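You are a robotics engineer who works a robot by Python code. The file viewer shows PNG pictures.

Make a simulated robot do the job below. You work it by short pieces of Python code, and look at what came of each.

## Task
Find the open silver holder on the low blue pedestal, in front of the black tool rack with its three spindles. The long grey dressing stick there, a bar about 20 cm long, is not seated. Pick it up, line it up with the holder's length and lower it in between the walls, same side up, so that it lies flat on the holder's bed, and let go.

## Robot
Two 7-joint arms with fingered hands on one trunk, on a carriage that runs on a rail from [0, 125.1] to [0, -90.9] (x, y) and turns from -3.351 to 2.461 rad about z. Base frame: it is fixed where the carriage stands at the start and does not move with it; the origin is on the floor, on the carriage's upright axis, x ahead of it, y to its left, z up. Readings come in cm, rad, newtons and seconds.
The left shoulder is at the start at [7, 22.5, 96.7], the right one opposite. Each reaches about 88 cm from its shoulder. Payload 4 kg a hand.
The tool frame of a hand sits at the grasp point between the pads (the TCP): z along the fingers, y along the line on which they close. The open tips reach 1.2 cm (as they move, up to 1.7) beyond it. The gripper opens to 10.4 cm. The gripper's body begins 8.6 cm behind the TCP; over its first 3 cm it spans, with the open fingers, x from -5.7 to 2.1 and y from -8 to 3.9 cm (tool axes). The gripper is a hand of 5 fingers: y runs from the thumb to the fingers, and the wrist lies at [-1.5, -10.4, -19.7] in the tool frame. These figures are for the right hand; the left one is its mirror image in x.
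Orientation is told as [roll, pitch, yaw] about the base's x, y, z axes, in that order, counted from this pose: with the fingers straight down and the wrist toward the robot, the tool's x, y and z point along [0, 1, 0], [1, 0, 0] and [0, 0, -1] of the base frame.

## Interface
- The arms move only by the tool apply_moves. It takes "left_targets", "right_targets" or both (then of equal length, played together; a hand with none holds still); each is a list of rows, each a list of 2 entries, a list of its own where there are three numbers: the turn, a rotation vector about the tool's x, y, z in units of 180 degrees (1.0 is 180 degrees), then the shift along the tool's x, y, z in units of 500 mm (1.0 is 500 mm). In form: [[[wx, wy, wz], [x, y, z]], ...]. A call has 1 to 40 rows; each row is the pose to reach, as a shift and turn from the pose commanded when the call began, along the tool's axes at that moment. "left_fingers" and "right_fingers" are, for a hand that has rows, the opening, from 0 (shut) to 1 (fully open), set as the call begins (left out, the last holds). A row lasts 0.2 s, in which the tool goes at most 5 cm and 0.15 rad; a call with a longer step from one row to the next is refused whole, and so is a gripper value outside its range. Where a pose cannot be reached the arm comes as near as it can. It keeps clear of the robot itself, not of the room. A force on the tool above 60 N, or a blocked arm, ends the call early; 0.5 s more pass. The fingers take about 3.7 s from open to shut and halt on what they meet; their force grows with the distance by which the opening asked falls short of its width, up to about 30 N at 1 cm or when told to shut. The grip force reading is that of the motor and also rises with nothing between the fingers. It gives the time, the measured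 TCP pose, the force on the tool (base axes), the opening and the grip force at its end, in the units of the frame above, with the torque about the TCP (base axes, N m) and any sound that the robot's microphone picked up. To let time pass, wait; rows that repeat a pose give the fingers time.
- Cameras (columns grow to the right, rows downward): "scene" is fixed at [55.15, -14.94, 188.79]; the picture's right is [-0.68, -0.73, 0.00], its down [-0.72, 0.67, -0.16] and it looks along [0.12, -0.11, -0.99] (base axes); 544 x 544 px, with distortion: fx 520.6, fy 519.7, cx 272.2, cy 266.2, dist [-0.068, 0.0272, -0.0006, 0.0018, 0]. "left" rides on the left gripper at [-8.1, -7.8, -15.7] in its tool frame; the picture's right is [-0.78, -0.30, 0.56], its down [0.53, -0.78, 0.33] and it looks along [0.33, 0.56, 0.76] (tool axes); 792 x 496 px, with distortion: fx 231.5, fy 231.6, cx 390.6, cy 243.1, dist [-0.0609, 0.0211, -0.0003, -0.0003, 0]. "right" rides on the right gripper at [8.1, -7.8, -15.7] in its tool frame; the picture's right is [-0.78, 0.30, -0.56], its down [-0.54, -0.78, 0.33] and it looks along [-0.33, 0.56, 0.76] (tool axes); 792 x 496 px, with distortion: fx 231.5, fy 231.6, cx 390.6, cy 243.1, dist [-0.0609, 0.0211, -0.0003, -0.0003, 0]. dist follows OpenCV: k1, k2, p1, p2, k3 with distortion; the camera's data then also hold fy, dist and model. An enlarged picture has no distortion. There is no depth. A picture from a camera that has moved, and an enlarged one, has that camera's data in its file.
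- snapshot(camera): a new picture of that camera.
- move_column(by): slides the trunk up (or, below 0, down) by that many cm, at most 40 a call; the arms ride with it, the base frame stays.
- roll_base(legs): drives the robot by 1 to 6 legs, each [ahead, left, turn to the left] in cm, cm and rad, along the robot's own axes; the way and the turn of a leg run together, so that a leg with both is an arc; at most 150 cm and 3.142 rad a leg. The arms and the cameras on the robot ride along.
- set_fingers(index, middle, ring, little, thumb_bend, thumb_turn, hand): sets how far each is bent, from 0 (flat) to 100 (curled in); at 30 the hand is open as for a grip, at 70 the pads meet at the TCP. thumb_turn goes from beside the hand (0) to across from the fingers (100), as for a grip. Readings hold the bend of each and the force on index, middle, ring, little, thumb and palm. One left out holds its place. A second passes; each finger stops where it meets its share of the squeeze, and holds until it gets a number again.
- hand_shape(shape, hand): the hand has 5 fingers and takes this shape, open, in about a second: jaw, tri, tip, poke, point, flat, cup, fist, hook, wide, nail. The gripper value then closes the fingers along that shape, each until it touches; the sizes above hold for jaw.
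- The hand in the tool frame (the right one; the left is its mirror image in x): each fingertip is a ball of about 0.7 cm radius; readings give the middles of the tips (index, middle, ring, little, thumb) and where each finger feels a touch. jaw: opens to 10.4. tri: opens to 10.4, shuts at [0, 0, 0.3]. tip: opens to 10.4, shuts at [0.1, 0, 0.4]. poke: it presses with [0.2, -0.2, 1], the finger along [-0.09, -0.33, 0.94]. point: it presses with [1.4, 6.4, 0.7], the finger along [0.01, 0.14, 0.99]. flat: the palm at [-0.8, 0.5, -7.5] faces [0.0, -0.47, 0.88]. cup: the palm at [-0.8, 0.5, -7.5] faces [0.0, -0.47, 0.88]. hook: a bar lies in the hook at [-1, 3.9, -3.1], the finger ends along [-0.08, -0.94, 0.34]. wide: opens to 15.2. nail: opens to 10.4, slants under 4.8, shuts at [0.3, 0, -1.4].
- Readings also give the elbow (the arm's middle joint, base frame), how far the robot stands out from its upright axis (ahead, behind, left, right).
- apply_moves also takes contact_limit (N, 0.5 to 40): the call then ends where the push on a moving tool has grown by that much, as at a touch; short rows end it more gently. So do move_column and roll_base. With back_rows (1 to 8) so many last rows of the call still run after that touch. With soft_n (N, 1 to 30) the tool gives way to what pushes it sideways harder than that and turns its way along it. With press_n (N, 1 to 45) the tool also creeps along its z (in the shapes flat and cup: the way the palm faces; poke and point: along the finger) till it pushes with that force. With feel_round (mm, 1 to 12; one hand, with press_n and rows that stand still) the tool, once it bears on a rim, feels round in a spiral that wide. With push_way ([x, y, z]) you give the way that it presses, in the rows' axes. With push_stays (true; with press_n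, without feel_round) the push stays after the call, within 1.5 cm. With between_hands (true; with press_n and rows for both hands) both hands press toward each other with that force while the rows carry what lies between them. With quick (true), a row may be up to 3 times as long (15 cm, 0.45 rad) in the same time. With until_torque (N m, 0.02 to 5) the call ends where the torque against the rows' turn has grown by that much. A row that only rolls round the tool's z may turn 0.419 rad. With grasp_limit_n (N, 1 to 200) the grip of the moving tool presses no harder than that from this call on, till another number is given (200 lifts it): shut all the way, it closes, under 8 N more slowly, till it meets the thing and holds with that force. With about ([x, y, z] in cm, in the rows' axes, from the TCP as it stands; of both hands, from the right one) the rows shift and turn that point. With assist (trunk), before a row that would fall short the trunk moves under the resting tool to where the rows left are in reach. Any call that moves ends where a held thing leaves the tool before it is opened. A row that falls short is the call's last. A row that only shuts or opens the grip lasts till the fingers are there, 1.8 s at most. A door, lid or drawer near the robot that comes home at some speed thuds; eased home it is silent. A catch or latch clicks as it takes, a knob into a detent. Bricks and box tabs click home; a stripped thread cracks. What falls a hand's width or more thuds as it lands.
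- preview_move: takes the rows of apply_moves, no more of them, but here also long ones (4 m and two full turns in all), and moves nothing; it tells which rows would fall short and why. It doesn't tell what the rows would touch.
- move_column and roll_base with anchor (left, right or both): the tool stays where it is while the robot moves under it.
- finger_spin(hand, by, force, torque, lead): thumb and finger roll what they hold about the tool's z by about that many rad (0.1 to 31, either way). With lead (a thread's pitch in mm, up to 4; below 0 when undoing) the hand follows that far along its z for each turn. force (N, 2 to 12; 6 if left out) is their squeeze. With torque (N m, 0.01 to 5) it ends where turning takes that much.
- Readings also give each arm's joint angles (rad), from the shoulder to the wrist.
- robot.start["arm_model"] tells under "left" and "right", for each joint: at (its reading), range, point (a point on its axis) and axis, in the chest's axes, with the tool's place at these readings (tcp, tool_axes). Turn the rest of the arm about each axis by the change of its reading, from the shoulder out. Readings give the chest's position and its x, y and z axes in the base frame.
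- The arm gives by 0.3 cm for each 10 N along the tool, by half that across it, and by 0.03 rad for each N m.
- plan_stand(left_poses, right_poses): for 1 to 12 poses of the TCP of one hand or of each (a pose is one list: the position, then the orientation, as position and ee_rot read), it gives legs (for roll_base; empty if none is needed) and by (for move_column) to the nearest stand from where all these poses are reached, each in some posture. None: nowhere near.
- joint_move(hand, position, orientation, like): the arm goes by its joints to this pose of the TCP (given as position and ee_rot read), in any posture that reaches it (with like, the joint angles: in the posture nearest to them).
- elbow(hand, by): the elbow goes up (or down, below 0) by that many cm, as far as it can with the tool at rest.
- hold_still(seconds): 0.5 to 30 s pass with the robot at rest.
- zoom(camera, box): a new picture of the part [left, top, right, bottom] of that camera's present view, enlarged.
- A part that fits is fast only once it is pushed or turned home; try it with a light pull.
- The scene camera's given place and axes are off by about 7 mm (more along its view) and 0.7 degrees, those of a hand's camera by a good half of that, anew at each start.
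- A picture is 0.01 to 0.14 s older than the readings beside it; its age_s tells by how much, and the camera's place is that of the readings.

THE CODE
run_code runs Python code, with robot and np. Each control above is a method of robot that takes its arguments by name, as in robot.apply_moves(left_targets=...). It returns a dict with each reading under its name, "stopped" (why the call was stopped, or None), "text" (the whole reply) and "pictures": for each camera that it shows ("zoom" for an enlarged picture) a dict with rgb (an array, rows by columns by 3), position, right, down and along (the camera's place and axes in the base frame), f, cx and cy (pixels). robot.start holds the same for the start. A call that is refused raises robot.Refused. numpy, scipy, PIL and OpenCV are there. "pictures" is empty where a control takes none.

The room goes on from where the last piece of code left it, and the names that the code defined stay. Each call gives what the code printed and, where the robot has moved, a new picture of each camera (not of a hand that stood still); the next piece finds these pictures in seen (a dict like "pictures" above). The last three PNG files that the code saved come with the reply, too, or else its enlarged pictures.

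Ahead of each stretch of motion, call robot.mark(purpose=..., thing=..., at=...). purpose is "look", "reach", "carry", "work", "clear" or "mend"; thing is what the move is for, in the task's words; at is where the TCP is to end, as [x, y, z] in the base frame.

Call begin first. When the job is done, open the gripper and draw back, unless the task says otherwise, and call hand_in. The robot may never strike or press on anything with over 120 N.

Request:
begin()

```text
The code runs in /workdir/runs/start0.
clock: 0.0
left_position: [59.96, 11.74, 110.54]
left_ee_rot: [0.0, 0.001, -0.001]
left_ft_force: [0.6, -0.5, 0.4]
left_torque: [0.02, 0.03, -0.01]
left_grip_width: 10.35
left_grasp_force: 0.0
left_shape: jaw
left_bend: [30.0, 30.0, 30.0, 30.0, 30.0, 97.0]
left_finger forces: [0.0, 0.0, 0.1, 0.1, 0.0, 0.0]
left_fingertips: [[-0.63, 5.74, 0.28], [1.08, 5.89, 0.35], [2.77, 6.0, 0.02], [4.38, 5.76, -1.92], [0.06, -5.85, 0.17]]
left_joint angles: [1.829, 0.314, -0.843, 1.304, 1.007, -2.0, 0.726]
left_elbow: [38.27, 31.31, 106.41]
right_position: [45.5, -42.92, 118.88]
right_ee_rot: [0.0, 0.0, 0.0]
right_ft_force: [-0.5, -0.4, 0.1]
right_torque: [0.01, 0.01, -0.03]
right_grip_width: 10.38
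right_grasp_force: 0.0
right_shape: jaw
right_bend: [30.0, 30.0, 30.0, 30.0, 30.0, 97.0]
right_finger forces: [0.0, 0.0, 0.0, 0.0, 0.0, 0.0]
right_fingertips: [[0.65, 5.86, 0.24], [-1.1, 5.91, 0.43], [-2.76, 5.94, -0.01], [-4.29, 5.76, -1.92], [0.0, -5.93, 0.19]]
right_joint angles: [-0.016, 2.302, 0.555, 1.297, 2.173, -1.508, 0.138]
right_elbow: [9.02, -46.94, 120.34]
trunk travel left (down, up): [-46.2, 47.8]
robot x, y, heading: [0.32, -0.13, -0.002]
stands out: [67.6, 22.8, 147.1, 112.9]
chest position: [-0.03, 0.02, 96.81]
chest axes: [[1.0, 0.0, 0.0], [0.0, 1.0, 0.0], [0.0, 0.0, 1.0]]
at 0 s; pictures: scene, right, left
```

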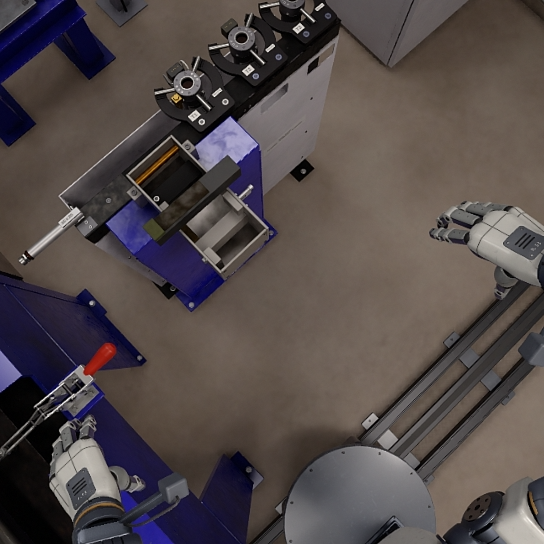

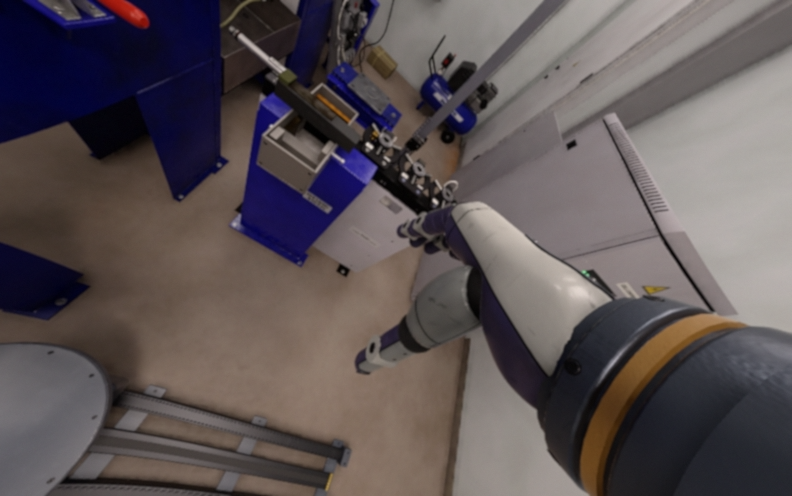

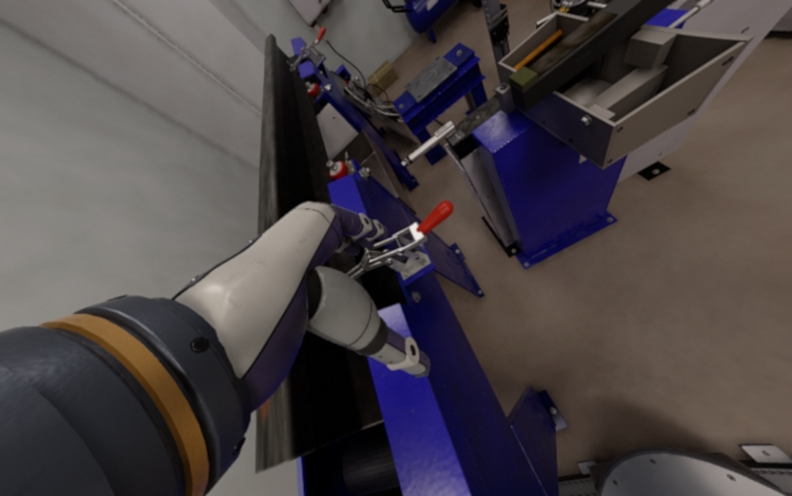

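```python
print(robot.start.keys())
for k,v in robot.start['pictures'].items():
    print(k,{a:b for a,b in v.items() if a!='rgb'})
print(robot.start['arm_model'])
z1=robot.zoom(camera='scene',box=[110,120,290,300])
z2=robot.zoom(camera='right',box=[240,60,380,200])
z3=robot.zoom(camera='left',box=[490,0,760,190])
for z in (z1,z2,z3):
    print(z['text']); print({a:b for a,b in z['pictures']['zoom'].items() if a!='rgb'}, z['pictures']['zoom']['rgb'].shape)
```

```text
dict_keys(['stopped', 'text', 'clock', 'left_position', 'left_ee_rot', 'left_ft_force', 'left_torque', 'left_grip_width', 'left_grasp_force', 'left_shape', 'left_bend', 'left_finger forces', 'left_fingertips', 'left_joint angles', 'left_elbow', 'right_position', 'right_ee_rot', 'right_ft_force', 'right_torque', 'right_grip_width', 'right_grasp_force', 'right_shape', 'right_bend', 'right_finger forces', 'right_fingertips', 'right_joint angles', 'right_elbow', 'trunk travel left (down, up)', 'robot x, y, heading', 'stands out', 'chest position', 'chest axes', 'pictures', 'arm_model'])
scene {'position': array([ 55.15, -14.94, 188.79]), 'right': array([-0.6813, -0.732 ,  0.    ]), 'down': array([-0.7226,  0.6725, -0.1602]), 'along': array([ 0.1173, -0.1091, -0.9871]), 'f': 520.6, 'cx': 272.2, 'cy': 266.2, 'fy': 519.7, 'dist': array([-0.068 ,  0.0272, -0.0006,  0.0018,  0.    ]), 'model': 'radial', 'age_s': 0.088}
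right {'position': array([ 37.85, -34.62, 134.77]), 'right': array([ 0.2957, -0.7761,  0.557 ]), 'down': array([-0.7773, -0.5344, -0.332 ]), 'along': array([ 0.5553, -0.3348, -0.7612]), 'f': 231.5, 'cx': 390.6, 'cy': 243.1, 'fy': 231.6, 'dist': array([-0.0609,  0.0211, -0.0003, -0.0003,  0.    ]), 'model': 'radial', 'age_s': 0.046}
left {'position': array([ 52.25,   3.61, 126.14]), 'right': array([-0.2954, -0.7767, -0.5563]), 'down': array([-0.7767,  0.5343, -0.3335]), 'along': array([ 0.5561,  0.3336, -0.7611]), 'f': 231.5, 'cx': 390.6, 'cy': 243.1, 'fy': 231.6, 'dist': array([-0.0609,  0.0211, -0.0003, -0.0003,  0.    ]), 'model': 'radial', 'age_s': 0.032}
{'left': {'at': [1.82928, 0.31416, -0.84247, 1.30341, 1.00671, -1.99962, 0.72536], 'range': [[-1.15192, 2.96706], [-0.40143, 2.56563], [-2.56563, 2.56563], [0.03491, 2.51327], [-2.86234, 2.86234], [-2.00713, 2.00713], [-3.00197, 3.00197]], 'point': [[7.0, 15.5, 0.0], [7.0, 22.5, 0.0], [16.38, 25.65, 2.48], [38.37, 31.58, 9.67], [43.12, 26.38, 17.36], [49.51, 13.26, 33.5], [52.82, 13.26, 29.11]], 'axis': [[0.0, -1.0, 0.0], [-0.2556, 0.0, 0.9668], [-0.9195, -0.309, -0.2431], [0.3896, -0.633, -0.6689], [-0.2938, 0.603, -0.7417], [-0.5294, -0.7487, -0.399], [-0.6017, -0.0002, 0.7987]], 'slides': [False, False, False, False, False, False, False], 'tcp': [59.96, 11.76, 13.78], 'tool_axes': [[-0.0007, 1.0, -0.0003], [1.0, 0.0007, -0.0001], [-0.0001, -0.0003, -1.0]]}, 'right': {'at': [-0.01553, 2.30279, 0.55484, 1.29678, 2.17311, -1.50849, 0.13823], 'range': [[-1.15192, 2.96706], [-0.40143, 2.56563], [-2.56563, 2.56563], [0.03491, 2.51327], [-2.86234, 2.86234], [-2.00713, 2.00713], [-3.00197, 3.00197]], 'point': [[7.0, -15.5, 0.0], [7.0, -22.5, 0.0], [7.1, -30.09, 6.82], [9.06, -47.09, 23.48], [17.09, -47.3, 30.14], [35.08,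 -44.31, 42.01], [38.39, -44.31, 37.62]], 'axis': [[0.0, -1.0, 0.0], [-0.9999, 0.0, 0.0156], [0.0104, -0.7439, 0.6682], [-0.5169, 0.568, 0.6404], [0.8268, 0.1377, 0.5453], [0.1103, -0.9904, 0.0829], [0.602, 0.0002, -0.7985]], 'slides': [False, False, False, False, False, False, False], 'tcp': [45.53, -42.8, 22.29], 'tool_axes': [[-0.0003, 1.0, 0.0], [1.0, 0.0003, 0.0002], [0.0002, 0.0, -1.0]]}}
2.98 times; it has an f, cx and cy of its own
{'position': array([ 55.15, -14.94, 188.79]), 'right': array([-0.6813, -0.732 ,  0.    ]), 'down': array([-0.7226,  0.6725, -0.1602]), 'along': array([ 0.1173, -0.1091, -0.9871]), 'f': 1552.4, 'cx': 490.5, 'cy': 442.0, 'age_s': 0.088} (544, 544, 3)
3.38 times; it has an f, cx and cy of its own
{'position': array([ 37.85, -34.62, 134.77]), 'right': array([ 0.2957, -0.7761,  0.557 ]), 'down': array([-0.7773, -0.5344, -0.332 ]), 'along': array([ 0.5553, -0.3348, -0.7612]), 'f': 781.4, 'cx': 678.8, 'cy': 643.9, 'age_s': 0.046} (498, 792, 3)
2.49 times; it has an f, cx and cy of its own
{'position': array([ 52.25,   3.61, 126.14]), 'right': array([-0.2954, -0.7767, -0.5563]), 'down': array([-0.7767,  0.5343, -0.3335]), 'along': array([ 0.5561,  0.3336, -0.7611]), 'f': 575.3, 'cx': -194.7, 'cy': 631.2, 'age_s': 0.032} (498, 792, 3)
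at 0 s; pictures: 002_zoom.png, 003_zoom.png, 004_zoom.png
```

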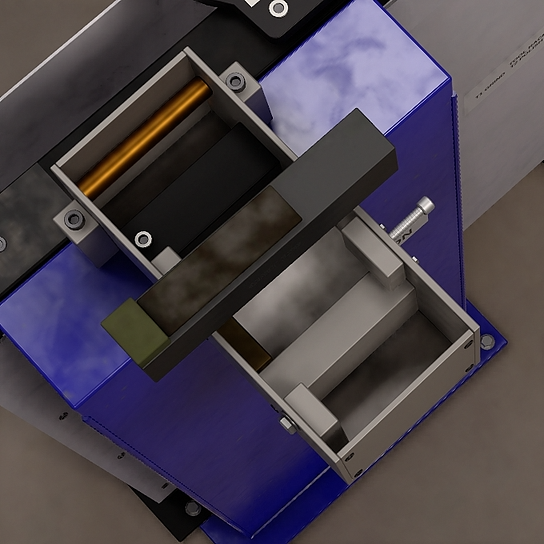

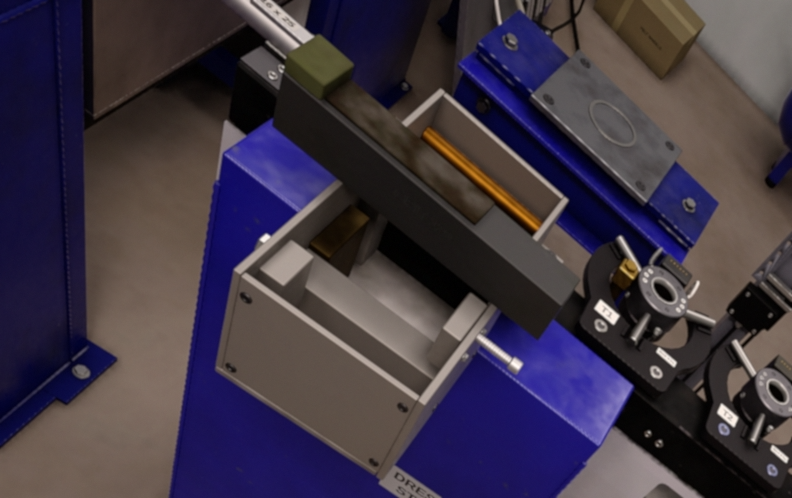

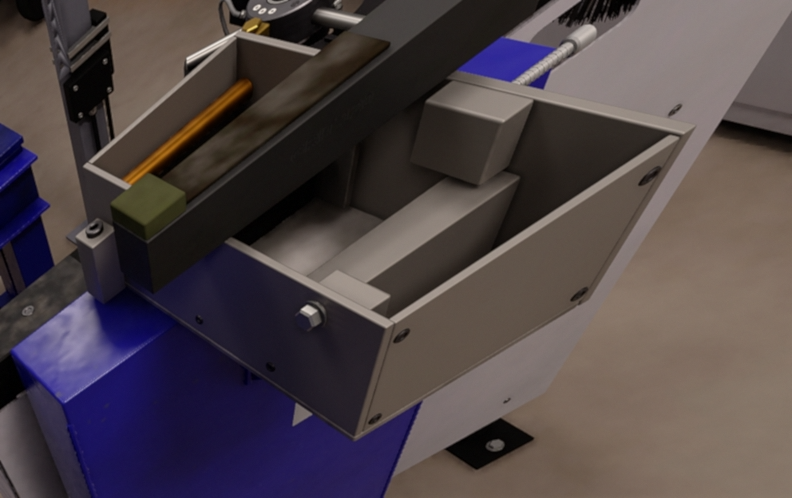

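```python
import cv2
from PIL import Image
Z={'s':z1['pictures']['zoom'],'r':z2['pictures']['zoom'],'l':z3['pictures']['zoom']}
def save(p,name,scale=1):
    im=Image.fromarray(np.asarray(p['rgb']).astype(np.uint8))
    if scale!=1: im=im.resize((int(im.width*scale),int(im.height*scale)),Image.LANCZOS)
    im.save(name)
Z['s1']=robot.zoom(camera='scene',box=[120,128,215,223])['pictures']['zoom']
Z['s2']=robot.zoom(camera='scene',box=[178,185,276,283])['pictures']['zoom']
Z['s3']=robot.zoom(camera='scene',box=[138,145,248,255])['pictures']['zoom']
def savg(p,name,scale=2,g=0.7):
    a=(np.asarray(p['rgb'])/255.)**g*255
    im=Image.fromarray(a.astype(np.uint8)); im=im.resize((int(im.width*scale),int(im.height*scale)),Image.LANCZOS); im.save(name)
for k in ('s1','s2','s3'): savg(Z[k],k+'.png')
```

```text
at 0 s; pictures: s1.png, s2.png, s3.png
```

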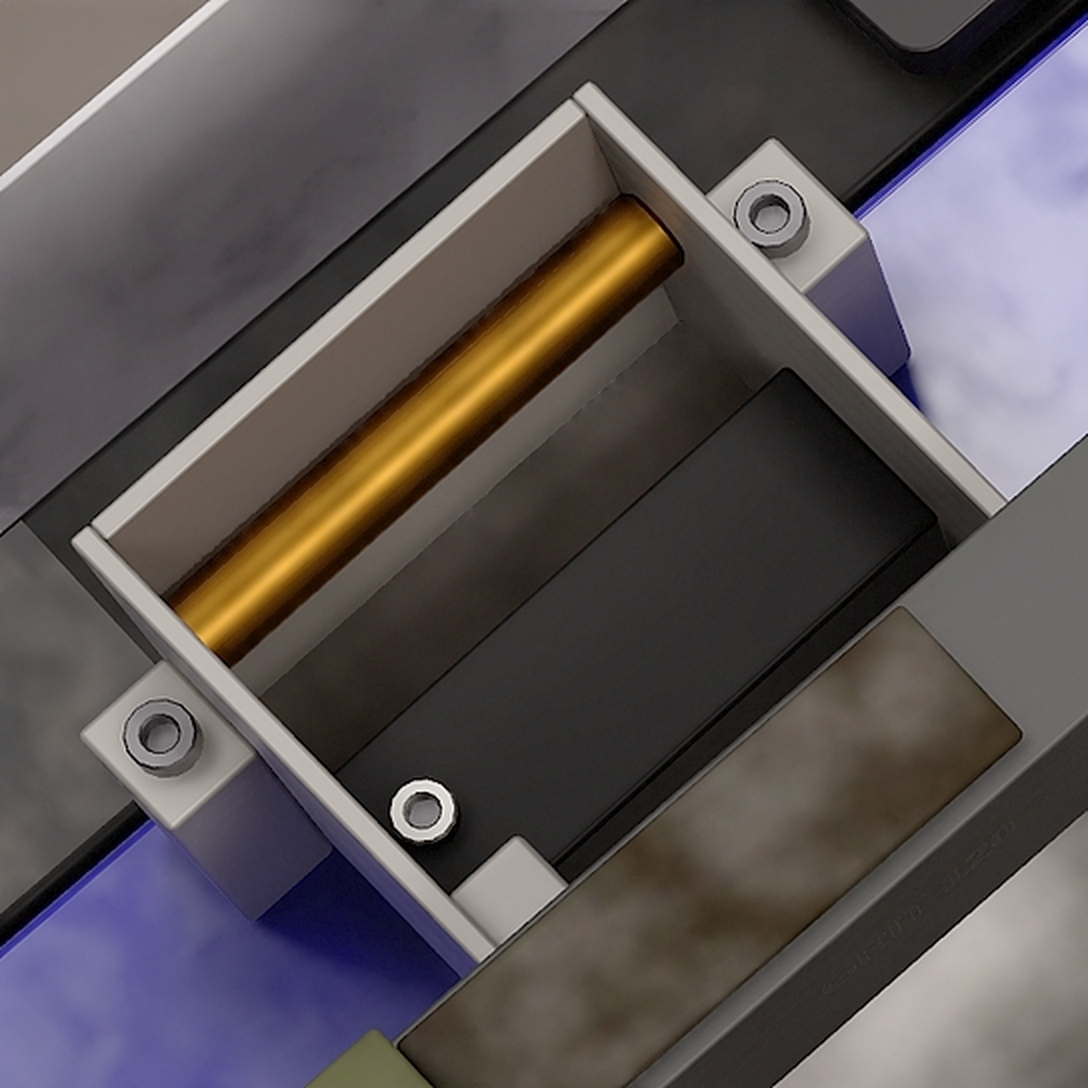

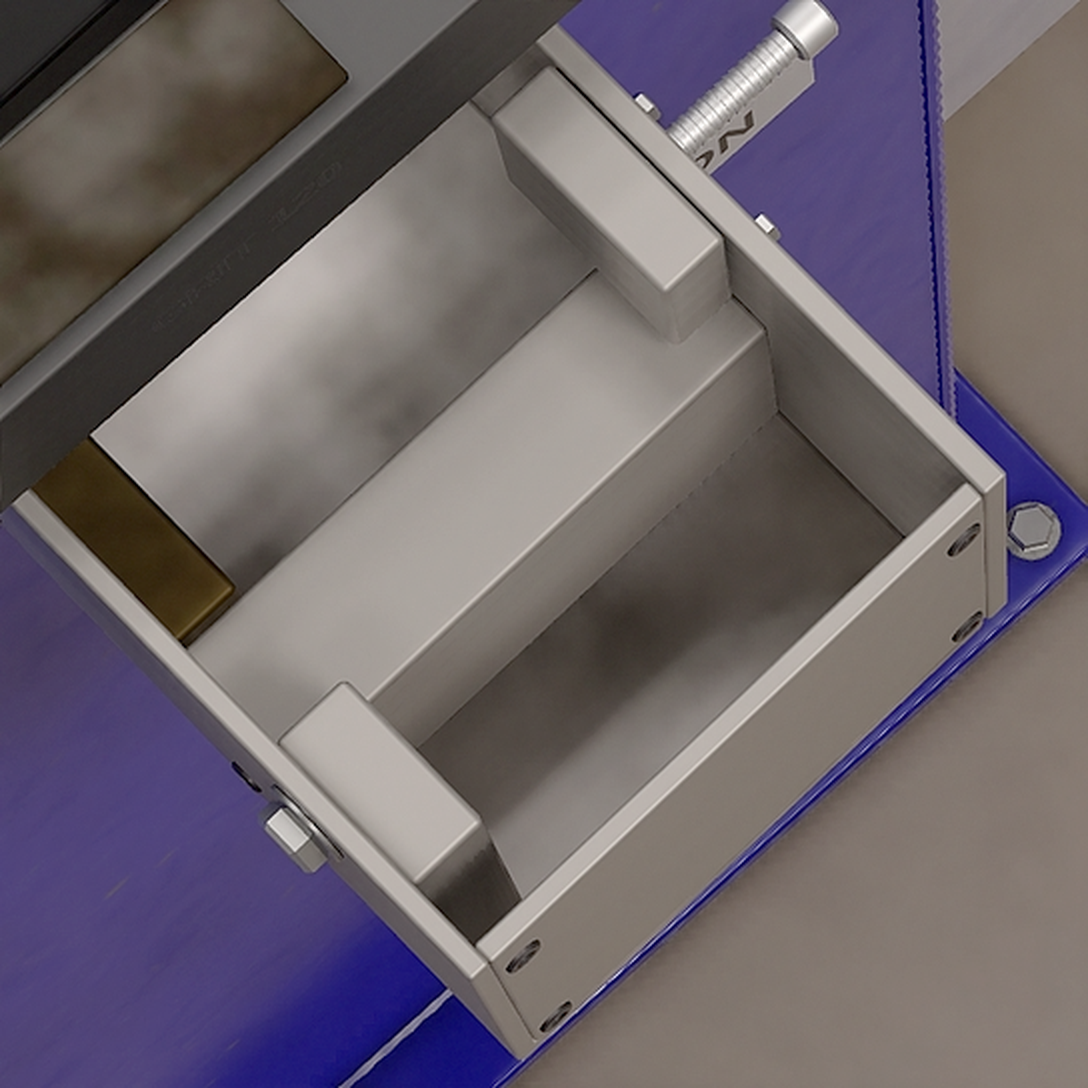

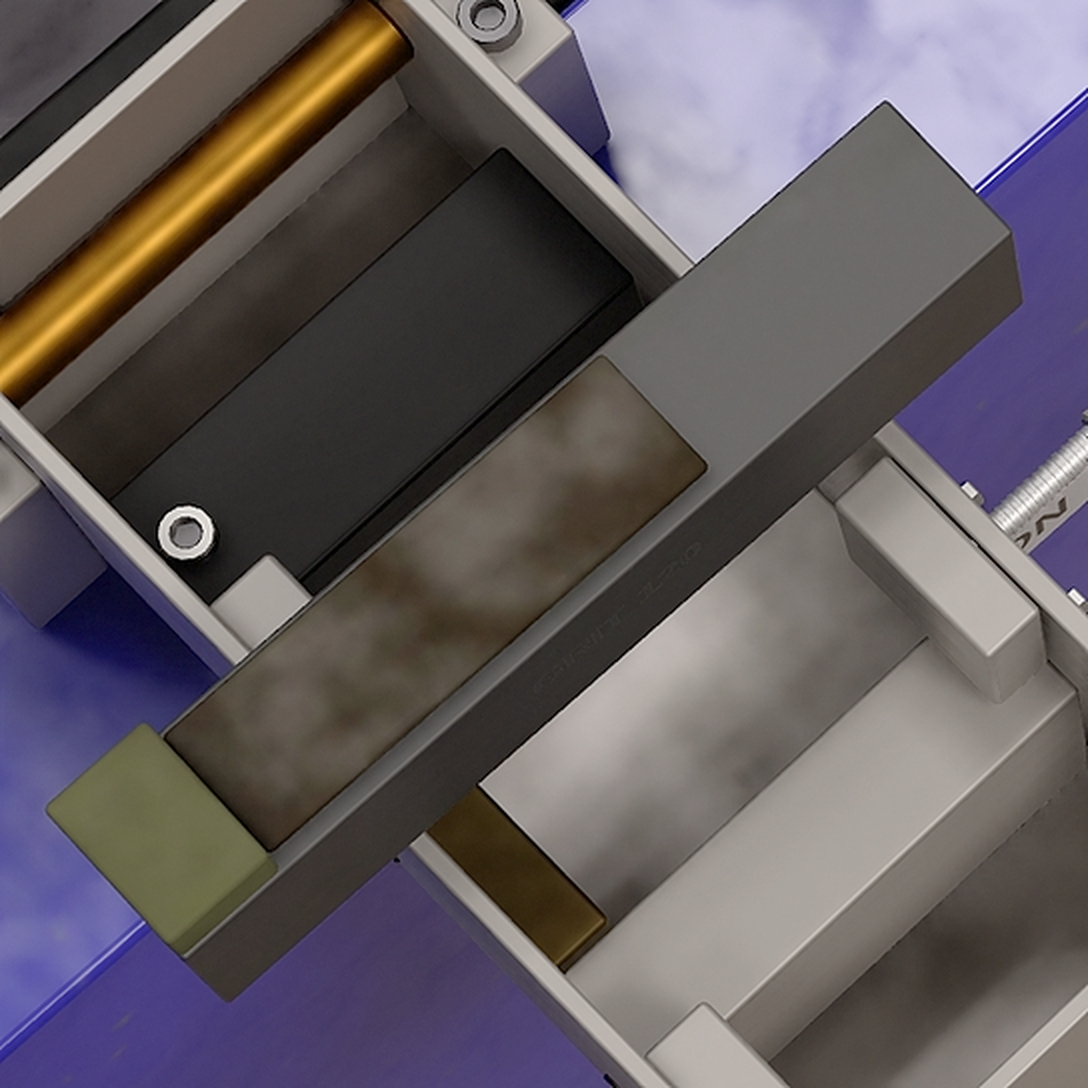

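```python
Z['r1']=robot.zoom(camera='right',box=[245,60,375,200])['pictures']['zoom']
Z['l1']=robot.zoom(camera='left',box=[490,0,690,125])['pictures']['zoom']
Z['l2']=robot.zoom(camera='left',box=[540,10,770,175])['pictures']['zoom']
for k in ('r1','l1','l2'): savg(Z[k],k+'.png',2,0.6)
```

```text
at 0 s; pictures: r1.png, l1.png, l2.png
```

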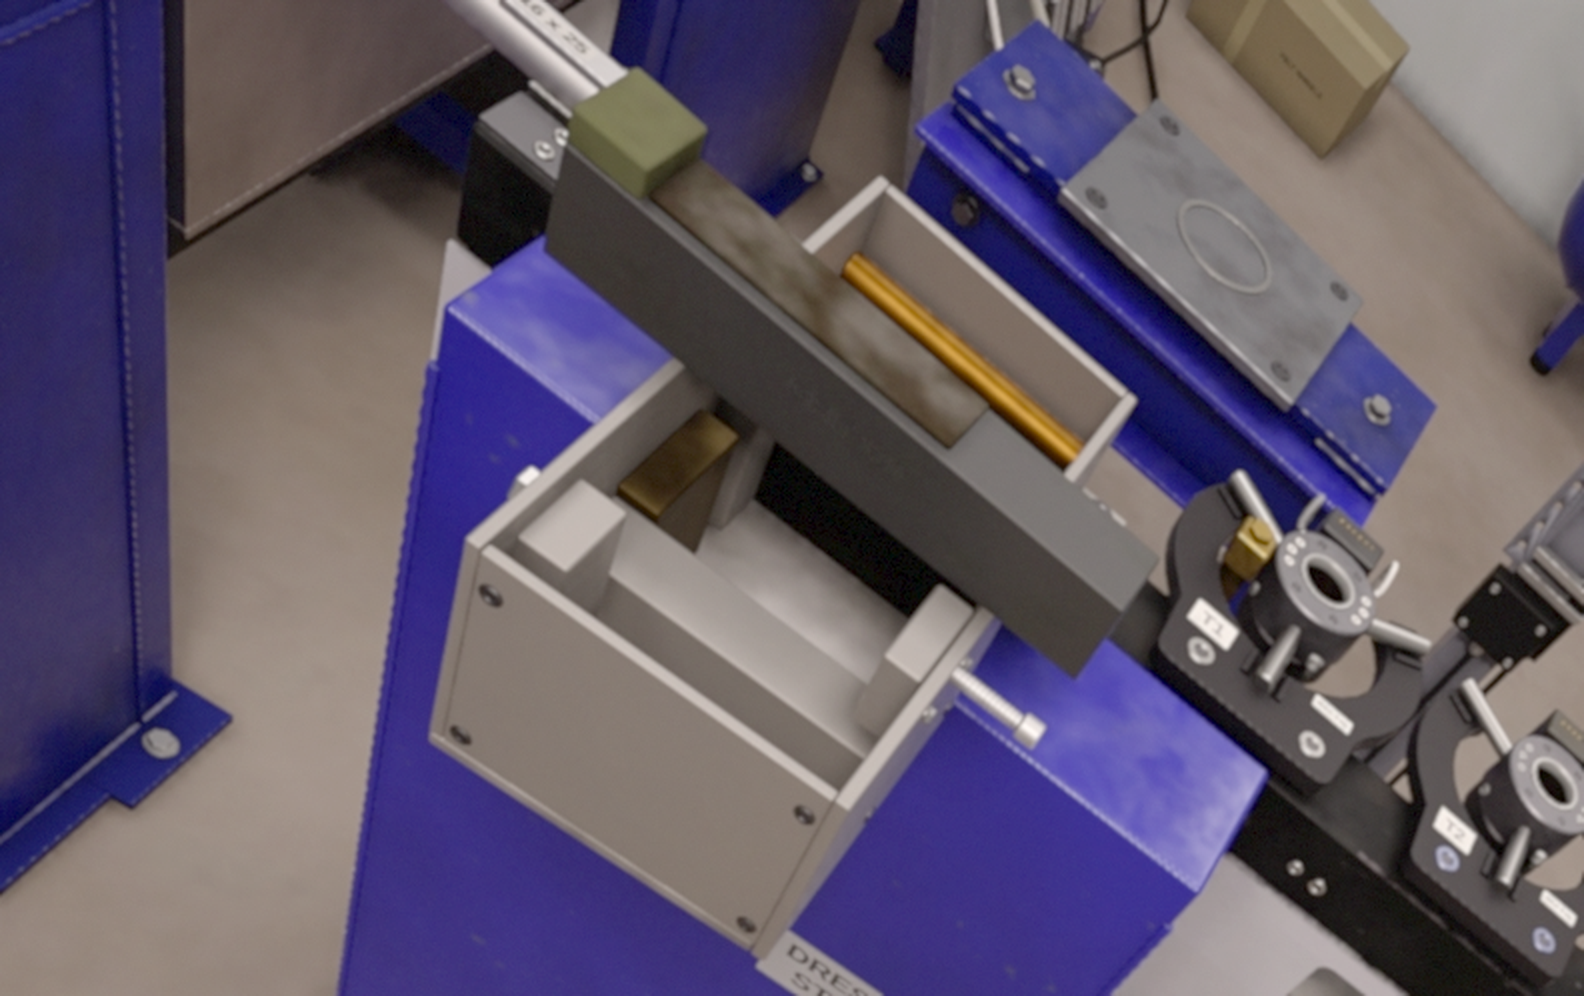

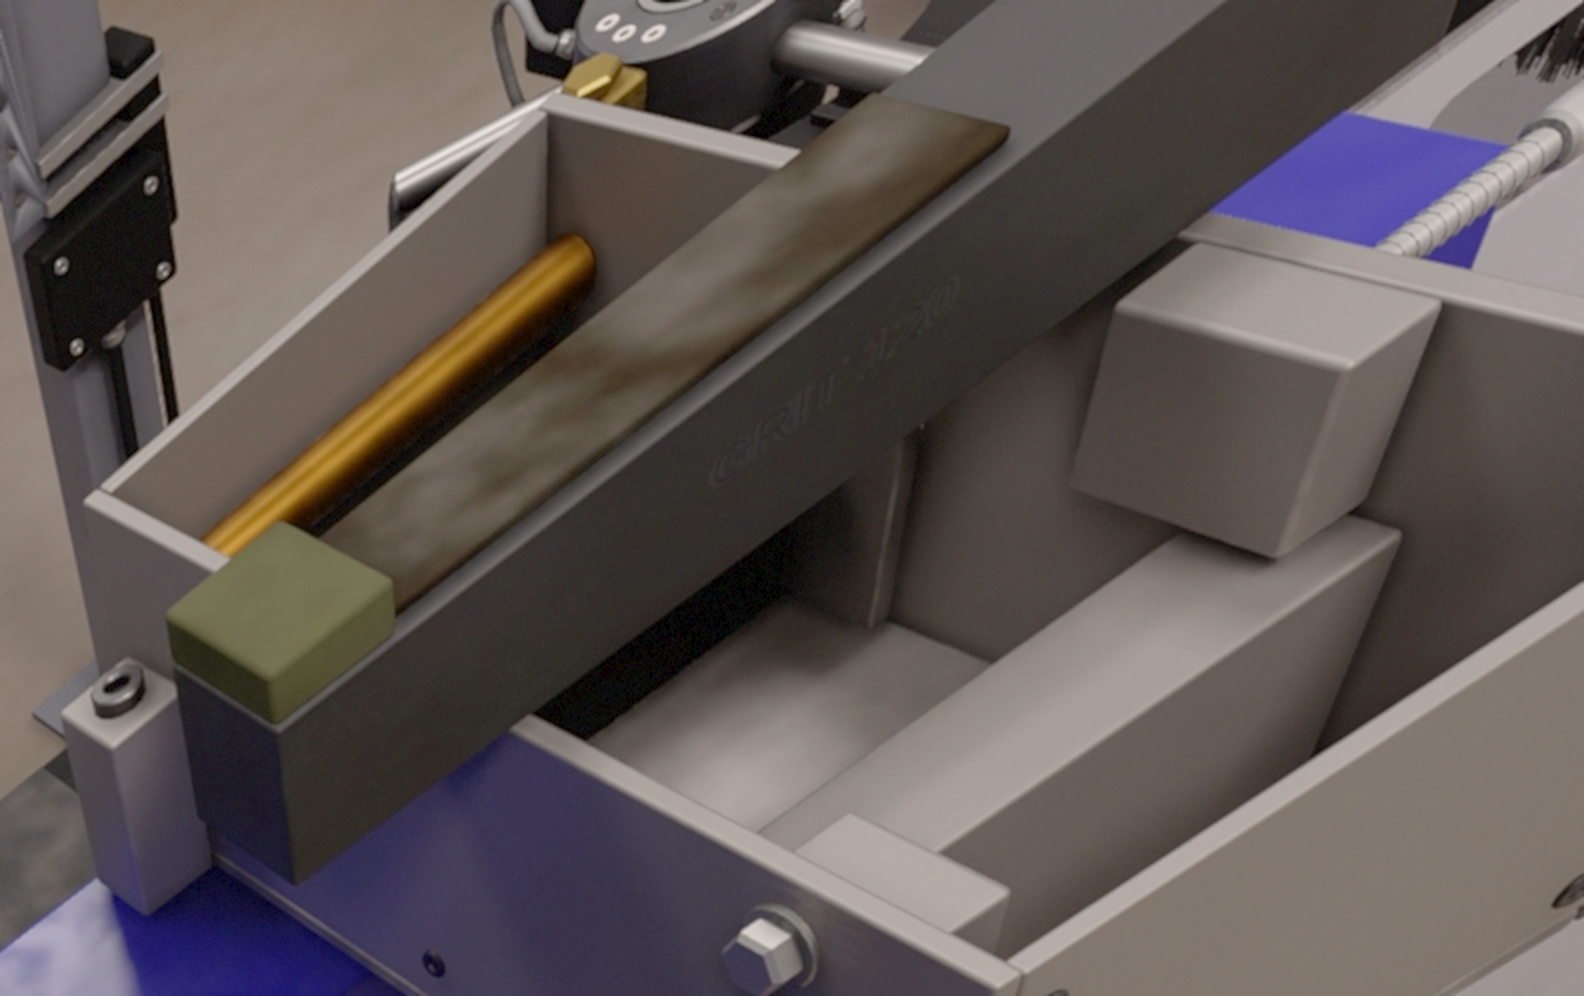

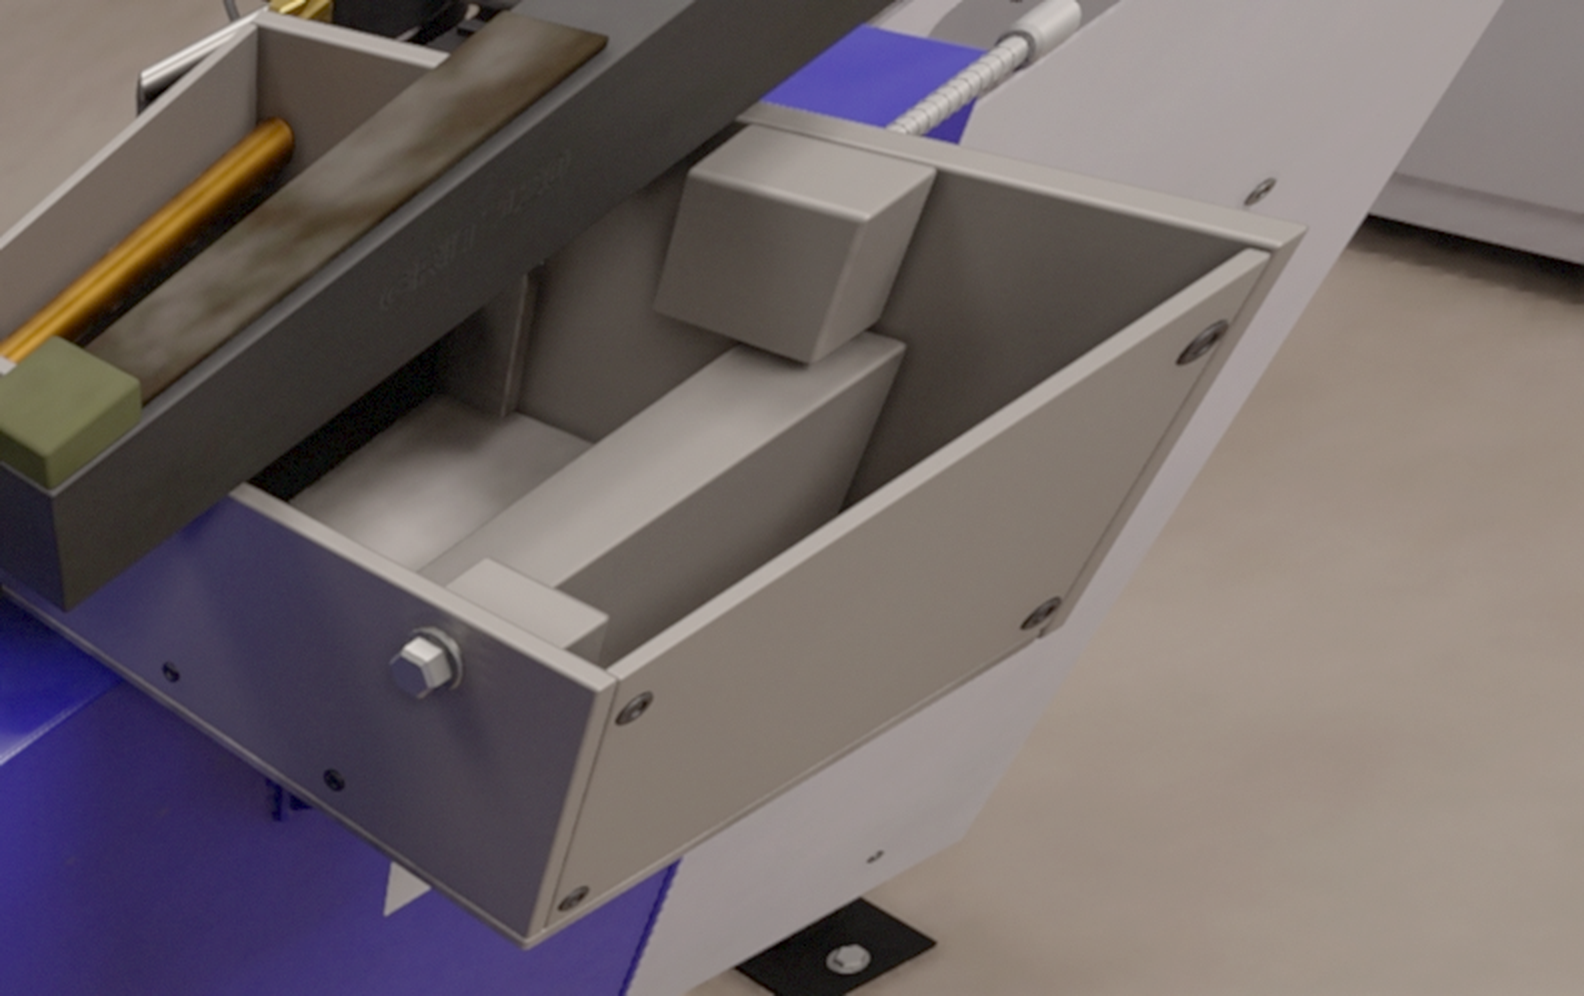

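```python
from scipy.spatial.transform import Rotation as Rot
from scipy.optimize import least_squares
def ray(p,u,v,s=2):
    u=(u+0.5)/s-0.5; v=(v+0.5)/s-0.5
    d=p['right']*(u-p['cx'])/p['f']+p['down']*(v-p['cy'])/p['f']+p['along']
    return np.array(p['position'],float),d/np.linalg.norm(d)
def tri(rs):
    A=np.zeros((3,3));b=np.zeros(3)
    for o,d in rs:
        M=np.eye(3)-np.outer(d,d);A+=M;b+=M@o
    x=np.linalg.solve(A,b)
    return x,[round(float(np.linalg.norm(np.cross(x-o,d))),2) for o,d in rs]
obs={
'A':[('s2',478,975),('r1',470,540),('l2',600,690)],
'B':[('s2',1004,472),('r1',848,809),('l2',1306,229)],
'C':[('s1',590,81),('r1',1136,399),('l1',557,95)],
'D':[('s1',72,539),('r1',883,177),('l1',86,499)],
'gNL':[('s3',175,946),('r1',570,110),('l1',270,682)],
'gFL':[('s3',47,808),('r1',637,68),('l1',168,615)],
'gFR':[('s3',143,723),('r1',706,128),('l1',283,521)],
'gNR':[('s3',271,858),('r1',645,172),('l1',392,581)],
'tNR':[('s3',1011,232),('r1',1117,609)],
'tFR':[('s3',886,100),('r1',1158,558)],
'bNR':[('s3',1022,302),('r1',1076,677)],
'bNL':[('s3',229,1001),('r1',546,249),('l1',296,884)],
'tNL':[('s3',183,960),('r1',567,146),('l1',277,728)],
'pNR':[('s3',707,467),('r1',950,446),('l1',1009,130)],
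'pFR':[('s3',603,355),('r1',990,408),('l1',872,95)],
'bedNR':[('s2',765,330),('l1',1399,535)],
'rbN':[('s2',663,291),('r1',886,657),('l1',1347,368)],
'rbF':[('s2',493,118),('r1',941,585),('l1',1118,305)],
'lbF':[('s2',345,682),('r1',627,514),('l1',851,815)],
'lbN':[('s2',481,822),('r1',565,570),('l1',1008,890)],
'Abot':[('s2',520,1060),('r1',431,740),('l2',526,946)],
'brassN':[('s2',236,590),('r1',657,517)],
'rodR':[('s1',655,225),('l1',580,255)],
'rbNbot':[('s2',678,343),('l1',1277,558)],
}
for k,o in obs.items():
    x,e=tri([ray(Z[c],u,v) for c,u,v in o]); print(k,x.round(2),e)
```

```text
A [ 72.2  -17.91  92.64] [0.23, 0.44, 0.39]
B [ 72.46 -30.35  92.54] [0.22, 0.37, 0.39]
C [ 99.3  -29.33  92.41] [0.38, 0.44, 0.51]
D [ 99.14 -17.42  92.48] [0.43, 0.48, 0.48]
gNL [ 83.7  -13.09  97.72] [0.3, 0.43, 0.39]
gFL [ 87.22 -13.12  97.74] [0.35, 0.47, 0.47]
gFR [ 87.19 -15.48  97.77] [0.38, 0.44, 0.49]
gNR [ 83.73 -15.48  97.75] [0.32, 0.41, 0.37]
tNR [ 83.76 -33.55  96.64] [0.18, 0.18]
tFR [ 87.33 -33.63  96.63] [0.23, 0.23]
bNR [ 83.71 -33.57  93.02] [0.28, 0.28]
bNL [ 83.73 -13.08  92.76] [0.35, 0.51, 0.46]
tNL [ 83.76 -13.1   96.57] [0.4, 0.46, 0.4]
pNR [ 84.07 -26.37  96.83] [0.3, 0.42, 0.41]
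pFR [ 87.06 -26.44  96.76] [0.34, 0.42, 0.39]
bedNR [ 77.87 -29.55  88.55] [0.27, 0.27]
rbN [ 78.82 -28.32  92.56] [0.31, 0.39, 0.38]
rbF [ 83.1  -28.22  92.64] [0.3, 0.43, 0.43]
lbF [ 77.68 -19.75  91.65] [0.31, 0.46, 0.43]
lbN [ 74.26 -19.78  91.74] [0.27, 0.39, 0.36]
Abot [ 72.16 -17.79  82.96] [0.34, 0.42, 0.37]
brassN [ 80.98 -19.52  89.28] [0.3, 0.3]
rodR [ 97.7  -28.76  89.31] [0.4, 0.4]
rbNbot [ 78.68 -28.19  88.96] [0.26, 0.26]
at 0 s; pictures: none, as the robot has not moved
```

```python
def camof(k): return k[0]
def adj(p,c):
    R=Rot.from_rotvec(c[3:6]).as_matrix()
    q=dict(p); q['position']=np.array(p['position'])+c[:3]
    for a in ('right','down','along'): q[a]=R@p[a]
    return q
def proj(p,X,s=2):
    d=np.asarray(X)-p['position']; z=d@p['along']
    u=p['cx']+p['f']*(d@p['right'])/z; v=p['cy']+p['f']*(d@p['down'])/z
    return np.stack([(u+0.5)*s-0.5,(v+0.5)*s-0.5],-1)
names=list(obs)
X0=np.array([tri([ray(Z[c],u,v) for c,u,v in obs[k]])[0] for k in names])
ci={'s':0,'r':1,'l':2}
def res(x):
    C=x[:18].reshape(3,6); X=x[18:].reshape(-1,3); r=[]
    P={k:adj(Z[k],C[ci[k[0]]]) for k in ('s1','s2','s3','r1','l1','l2')}
    for i,k in enumerate(names):
        for c,u,v in obs[k]:
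            r+=list((proj(P[c],X[i])-[u,v])/3.0)
    for j,(sp,sr) in enumerate([(0.5,0.008),(0.25,0.0045),(0.25,0.0045)]):
        r+=list(C[j,:3]/sp)+list(C[j,3:]/sr)
    return np.array(r)
sol=least_squares(res,np.r_[np.zeros(18),X0.ravel()],loss='soft_l1')
C=sol.x[:18].reshape(3,6); X=dict(zip(names,sol.x[18:].reshape(-1,3)))
print(C.round(4), sol.cost)
for k in names: print(k,X[k].round(2))
Z['sh1']=robot.zoom(camera='scene',box=[420,190,544,314])['pictures']['zoom']
Z['sh2']=robot.zoom(camera='scene',box=[35,400,165,530])['pictures']['zoom']
for k in ('sh1','sh2'): savg(Z[k],k+'.png',2,0.7)
```

```text
[[ 1.901e-01  5.480e-02 -2.686e-01 -3.800e-03  1.000e-04 -5.400e-03]
 [-1.956e-01 -5.280e-02 -5.360e-02 -1.300e-03  3.600e-03  1.800e-03]
 [ 1.219e-01  3.850e-02  1.247e-01  1.600e-03 -4.400e-03  1.100e-03]] 9.354827987225635
A [ 72.39 -18.06  92.26]
B [ 72.64 -30.58  92.21]
C [ 99.52 -29.52  92.18]
D [ 99.32 -17.55  92.3 ]
gNL [ 83.89 -13.21  97.5 ]
gFL [ 87.4  -13.24  97.53]
gFR [ 87.37 -15.61  97.57]
gNR [ 83.91 -15.6   97.55]
tNR [ 83.83 -33.85  96.25]
tFR [ 87.41 -33.91  96.21]
bNR [ 83.78 -33.83  92.52]
bNL [ 83.93 -13.2   92.46]
tNL [ 83.94 -13.22  96.37]
pNR [ 84.25 -26.53  96.59]
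pFR [ 87.23 -26.59  96.56]
bedNR [ 78.21 -29.87  88.35]
rbN [ 79.   -28.5   92.31]
rbF [ 83.3  -28.41  92.36]
lbF [ 77.88 -19.91  91.32]
lbN [ 74.45 -19.95  91.4 ]
Abot [ 72.37 -17.95  82.5 ]
brassN [ 81.04 -19.73  88.78]
rodR [ 97.98 -29.02  89.35]
rbNbot [ 79.02 -28.5   88.76]
at 0 s; pictures: sh1.png, sh2.png
```

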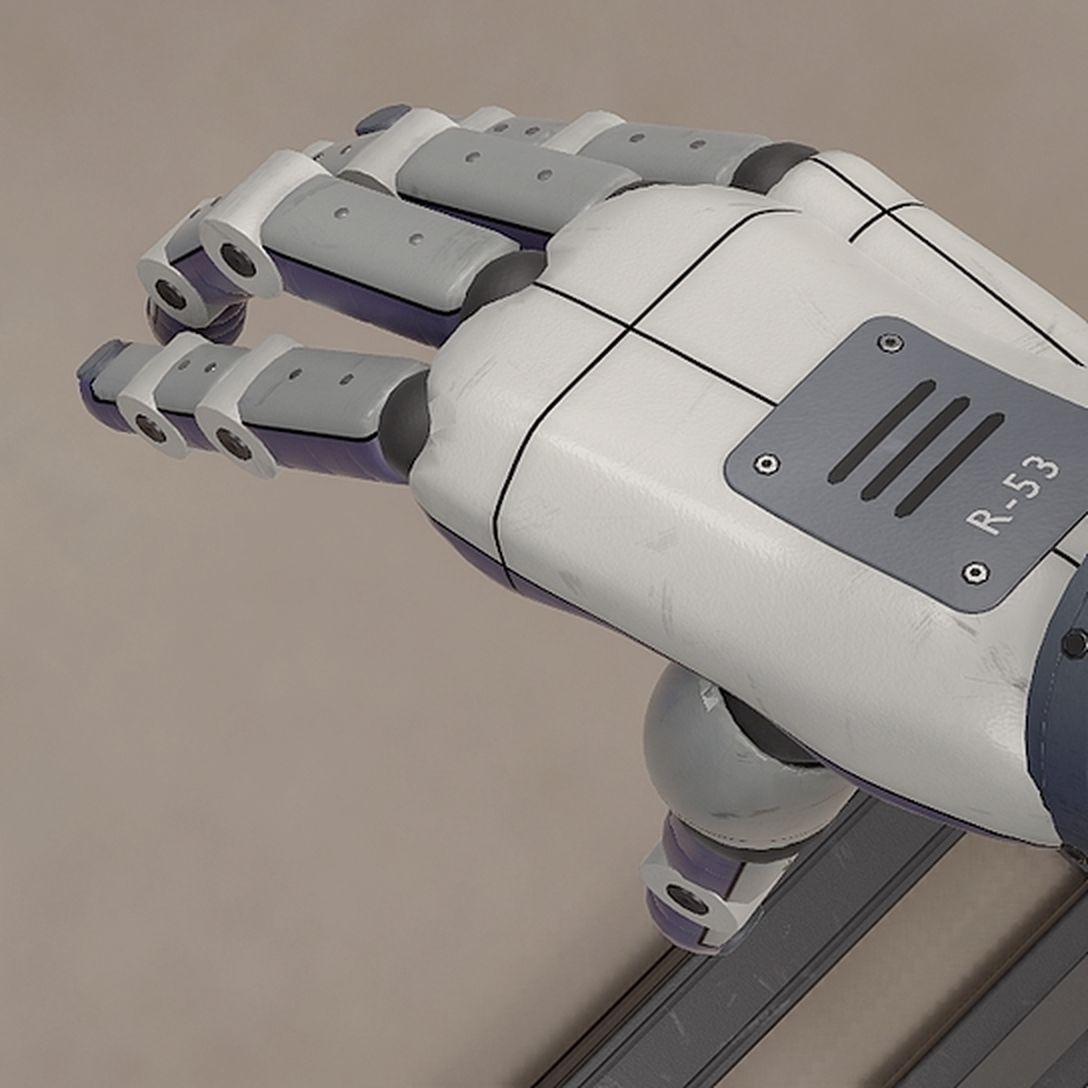

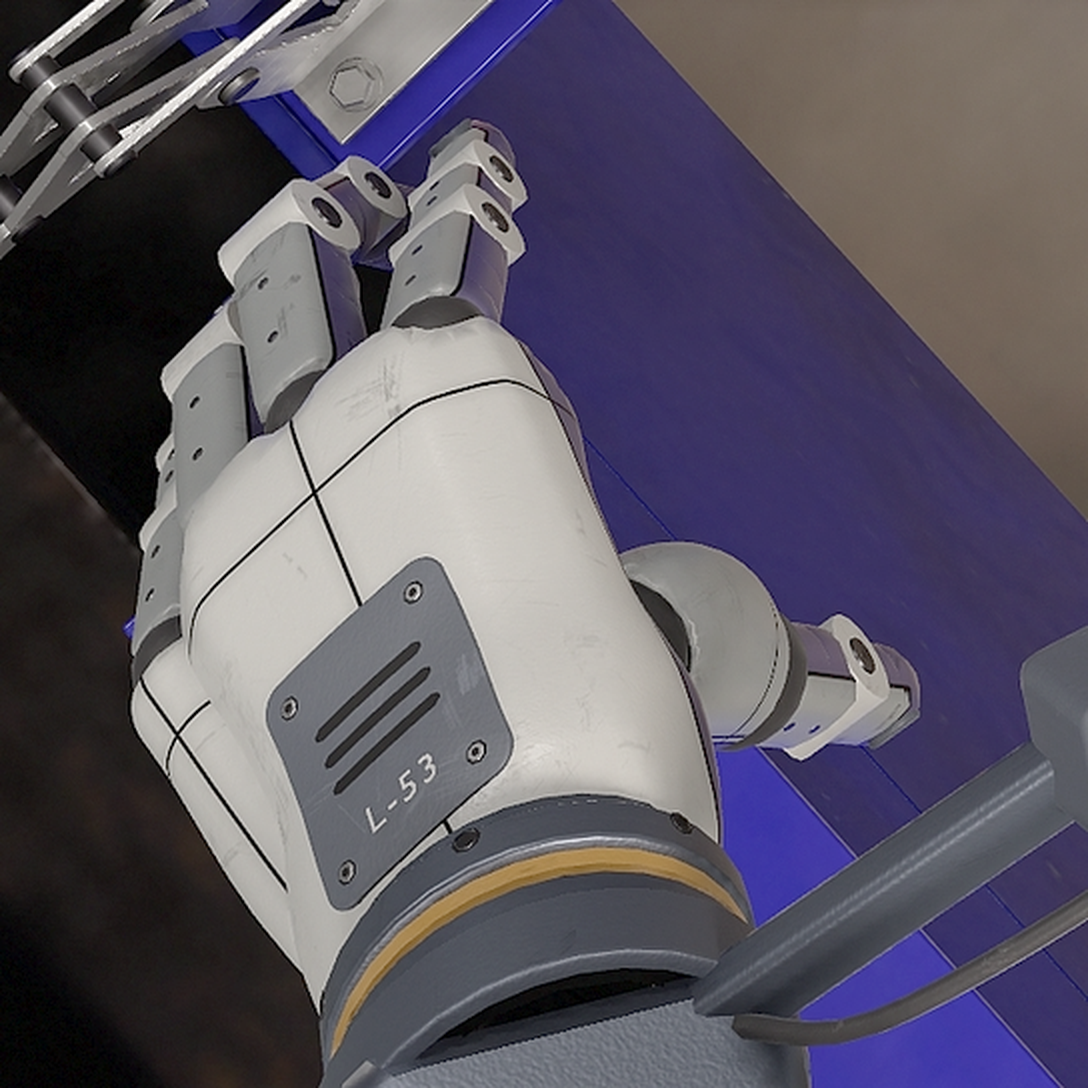

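```python
poses=[[85.6,-23.5,103,0,0,0],[85.6,-23.5,95,0,0,0],[85.4,-23.8,100,0,0,0.8],[85.1,-24,100,0,0,1.59],[85.1,-24,91,0,0,1.59],[85.1,-24,104,0,0,1.59]]
r=robot.plan_stand(right_poses=poses); print(r)
posesL=[p[:5]+[-p[5]] for p in poses]
r=robot.plan_stand(left_poses=posesL); print(r)
r=robot.plan_stand(right_poses=posesL); print(r)
Z['sm']=robot.zoom(camera='scene',box=[0,270,274,544])['pictures']['zoom']
Z['lm']=robot.zoom(camera='left',box=[230,10,530,330])['pictures']['zoom']
savg(Z['sm'],'sm.png',2,0.6); savg(Z['lm'],'lm.png',2,0.6); savg(robot.start['pictures']['right'],'rfull.png',2,0.6)
```

```text
{'stopped': None, 'text': 'legs: None\nby: None', 'legs': None, 'by': None, 'pictures': {}}
{'stopped': None, 'text': 'legs: None\nby: None', 'legs': None, 'by': None, 'pictures': {}}
{'stopped': None, 'text': 'legs: [[0.0, -7.52, 0.0], [0.0, 0.0, 1.047]]\nby: 20.0', 'legs': [[0.0, -7.52, 0.0], [0.0, 0.0, 1.047]], 'by': 20.0, 'pictures': {}}
at 0 s; pictures: scene, sm.png, lm.png, rfull.png
```

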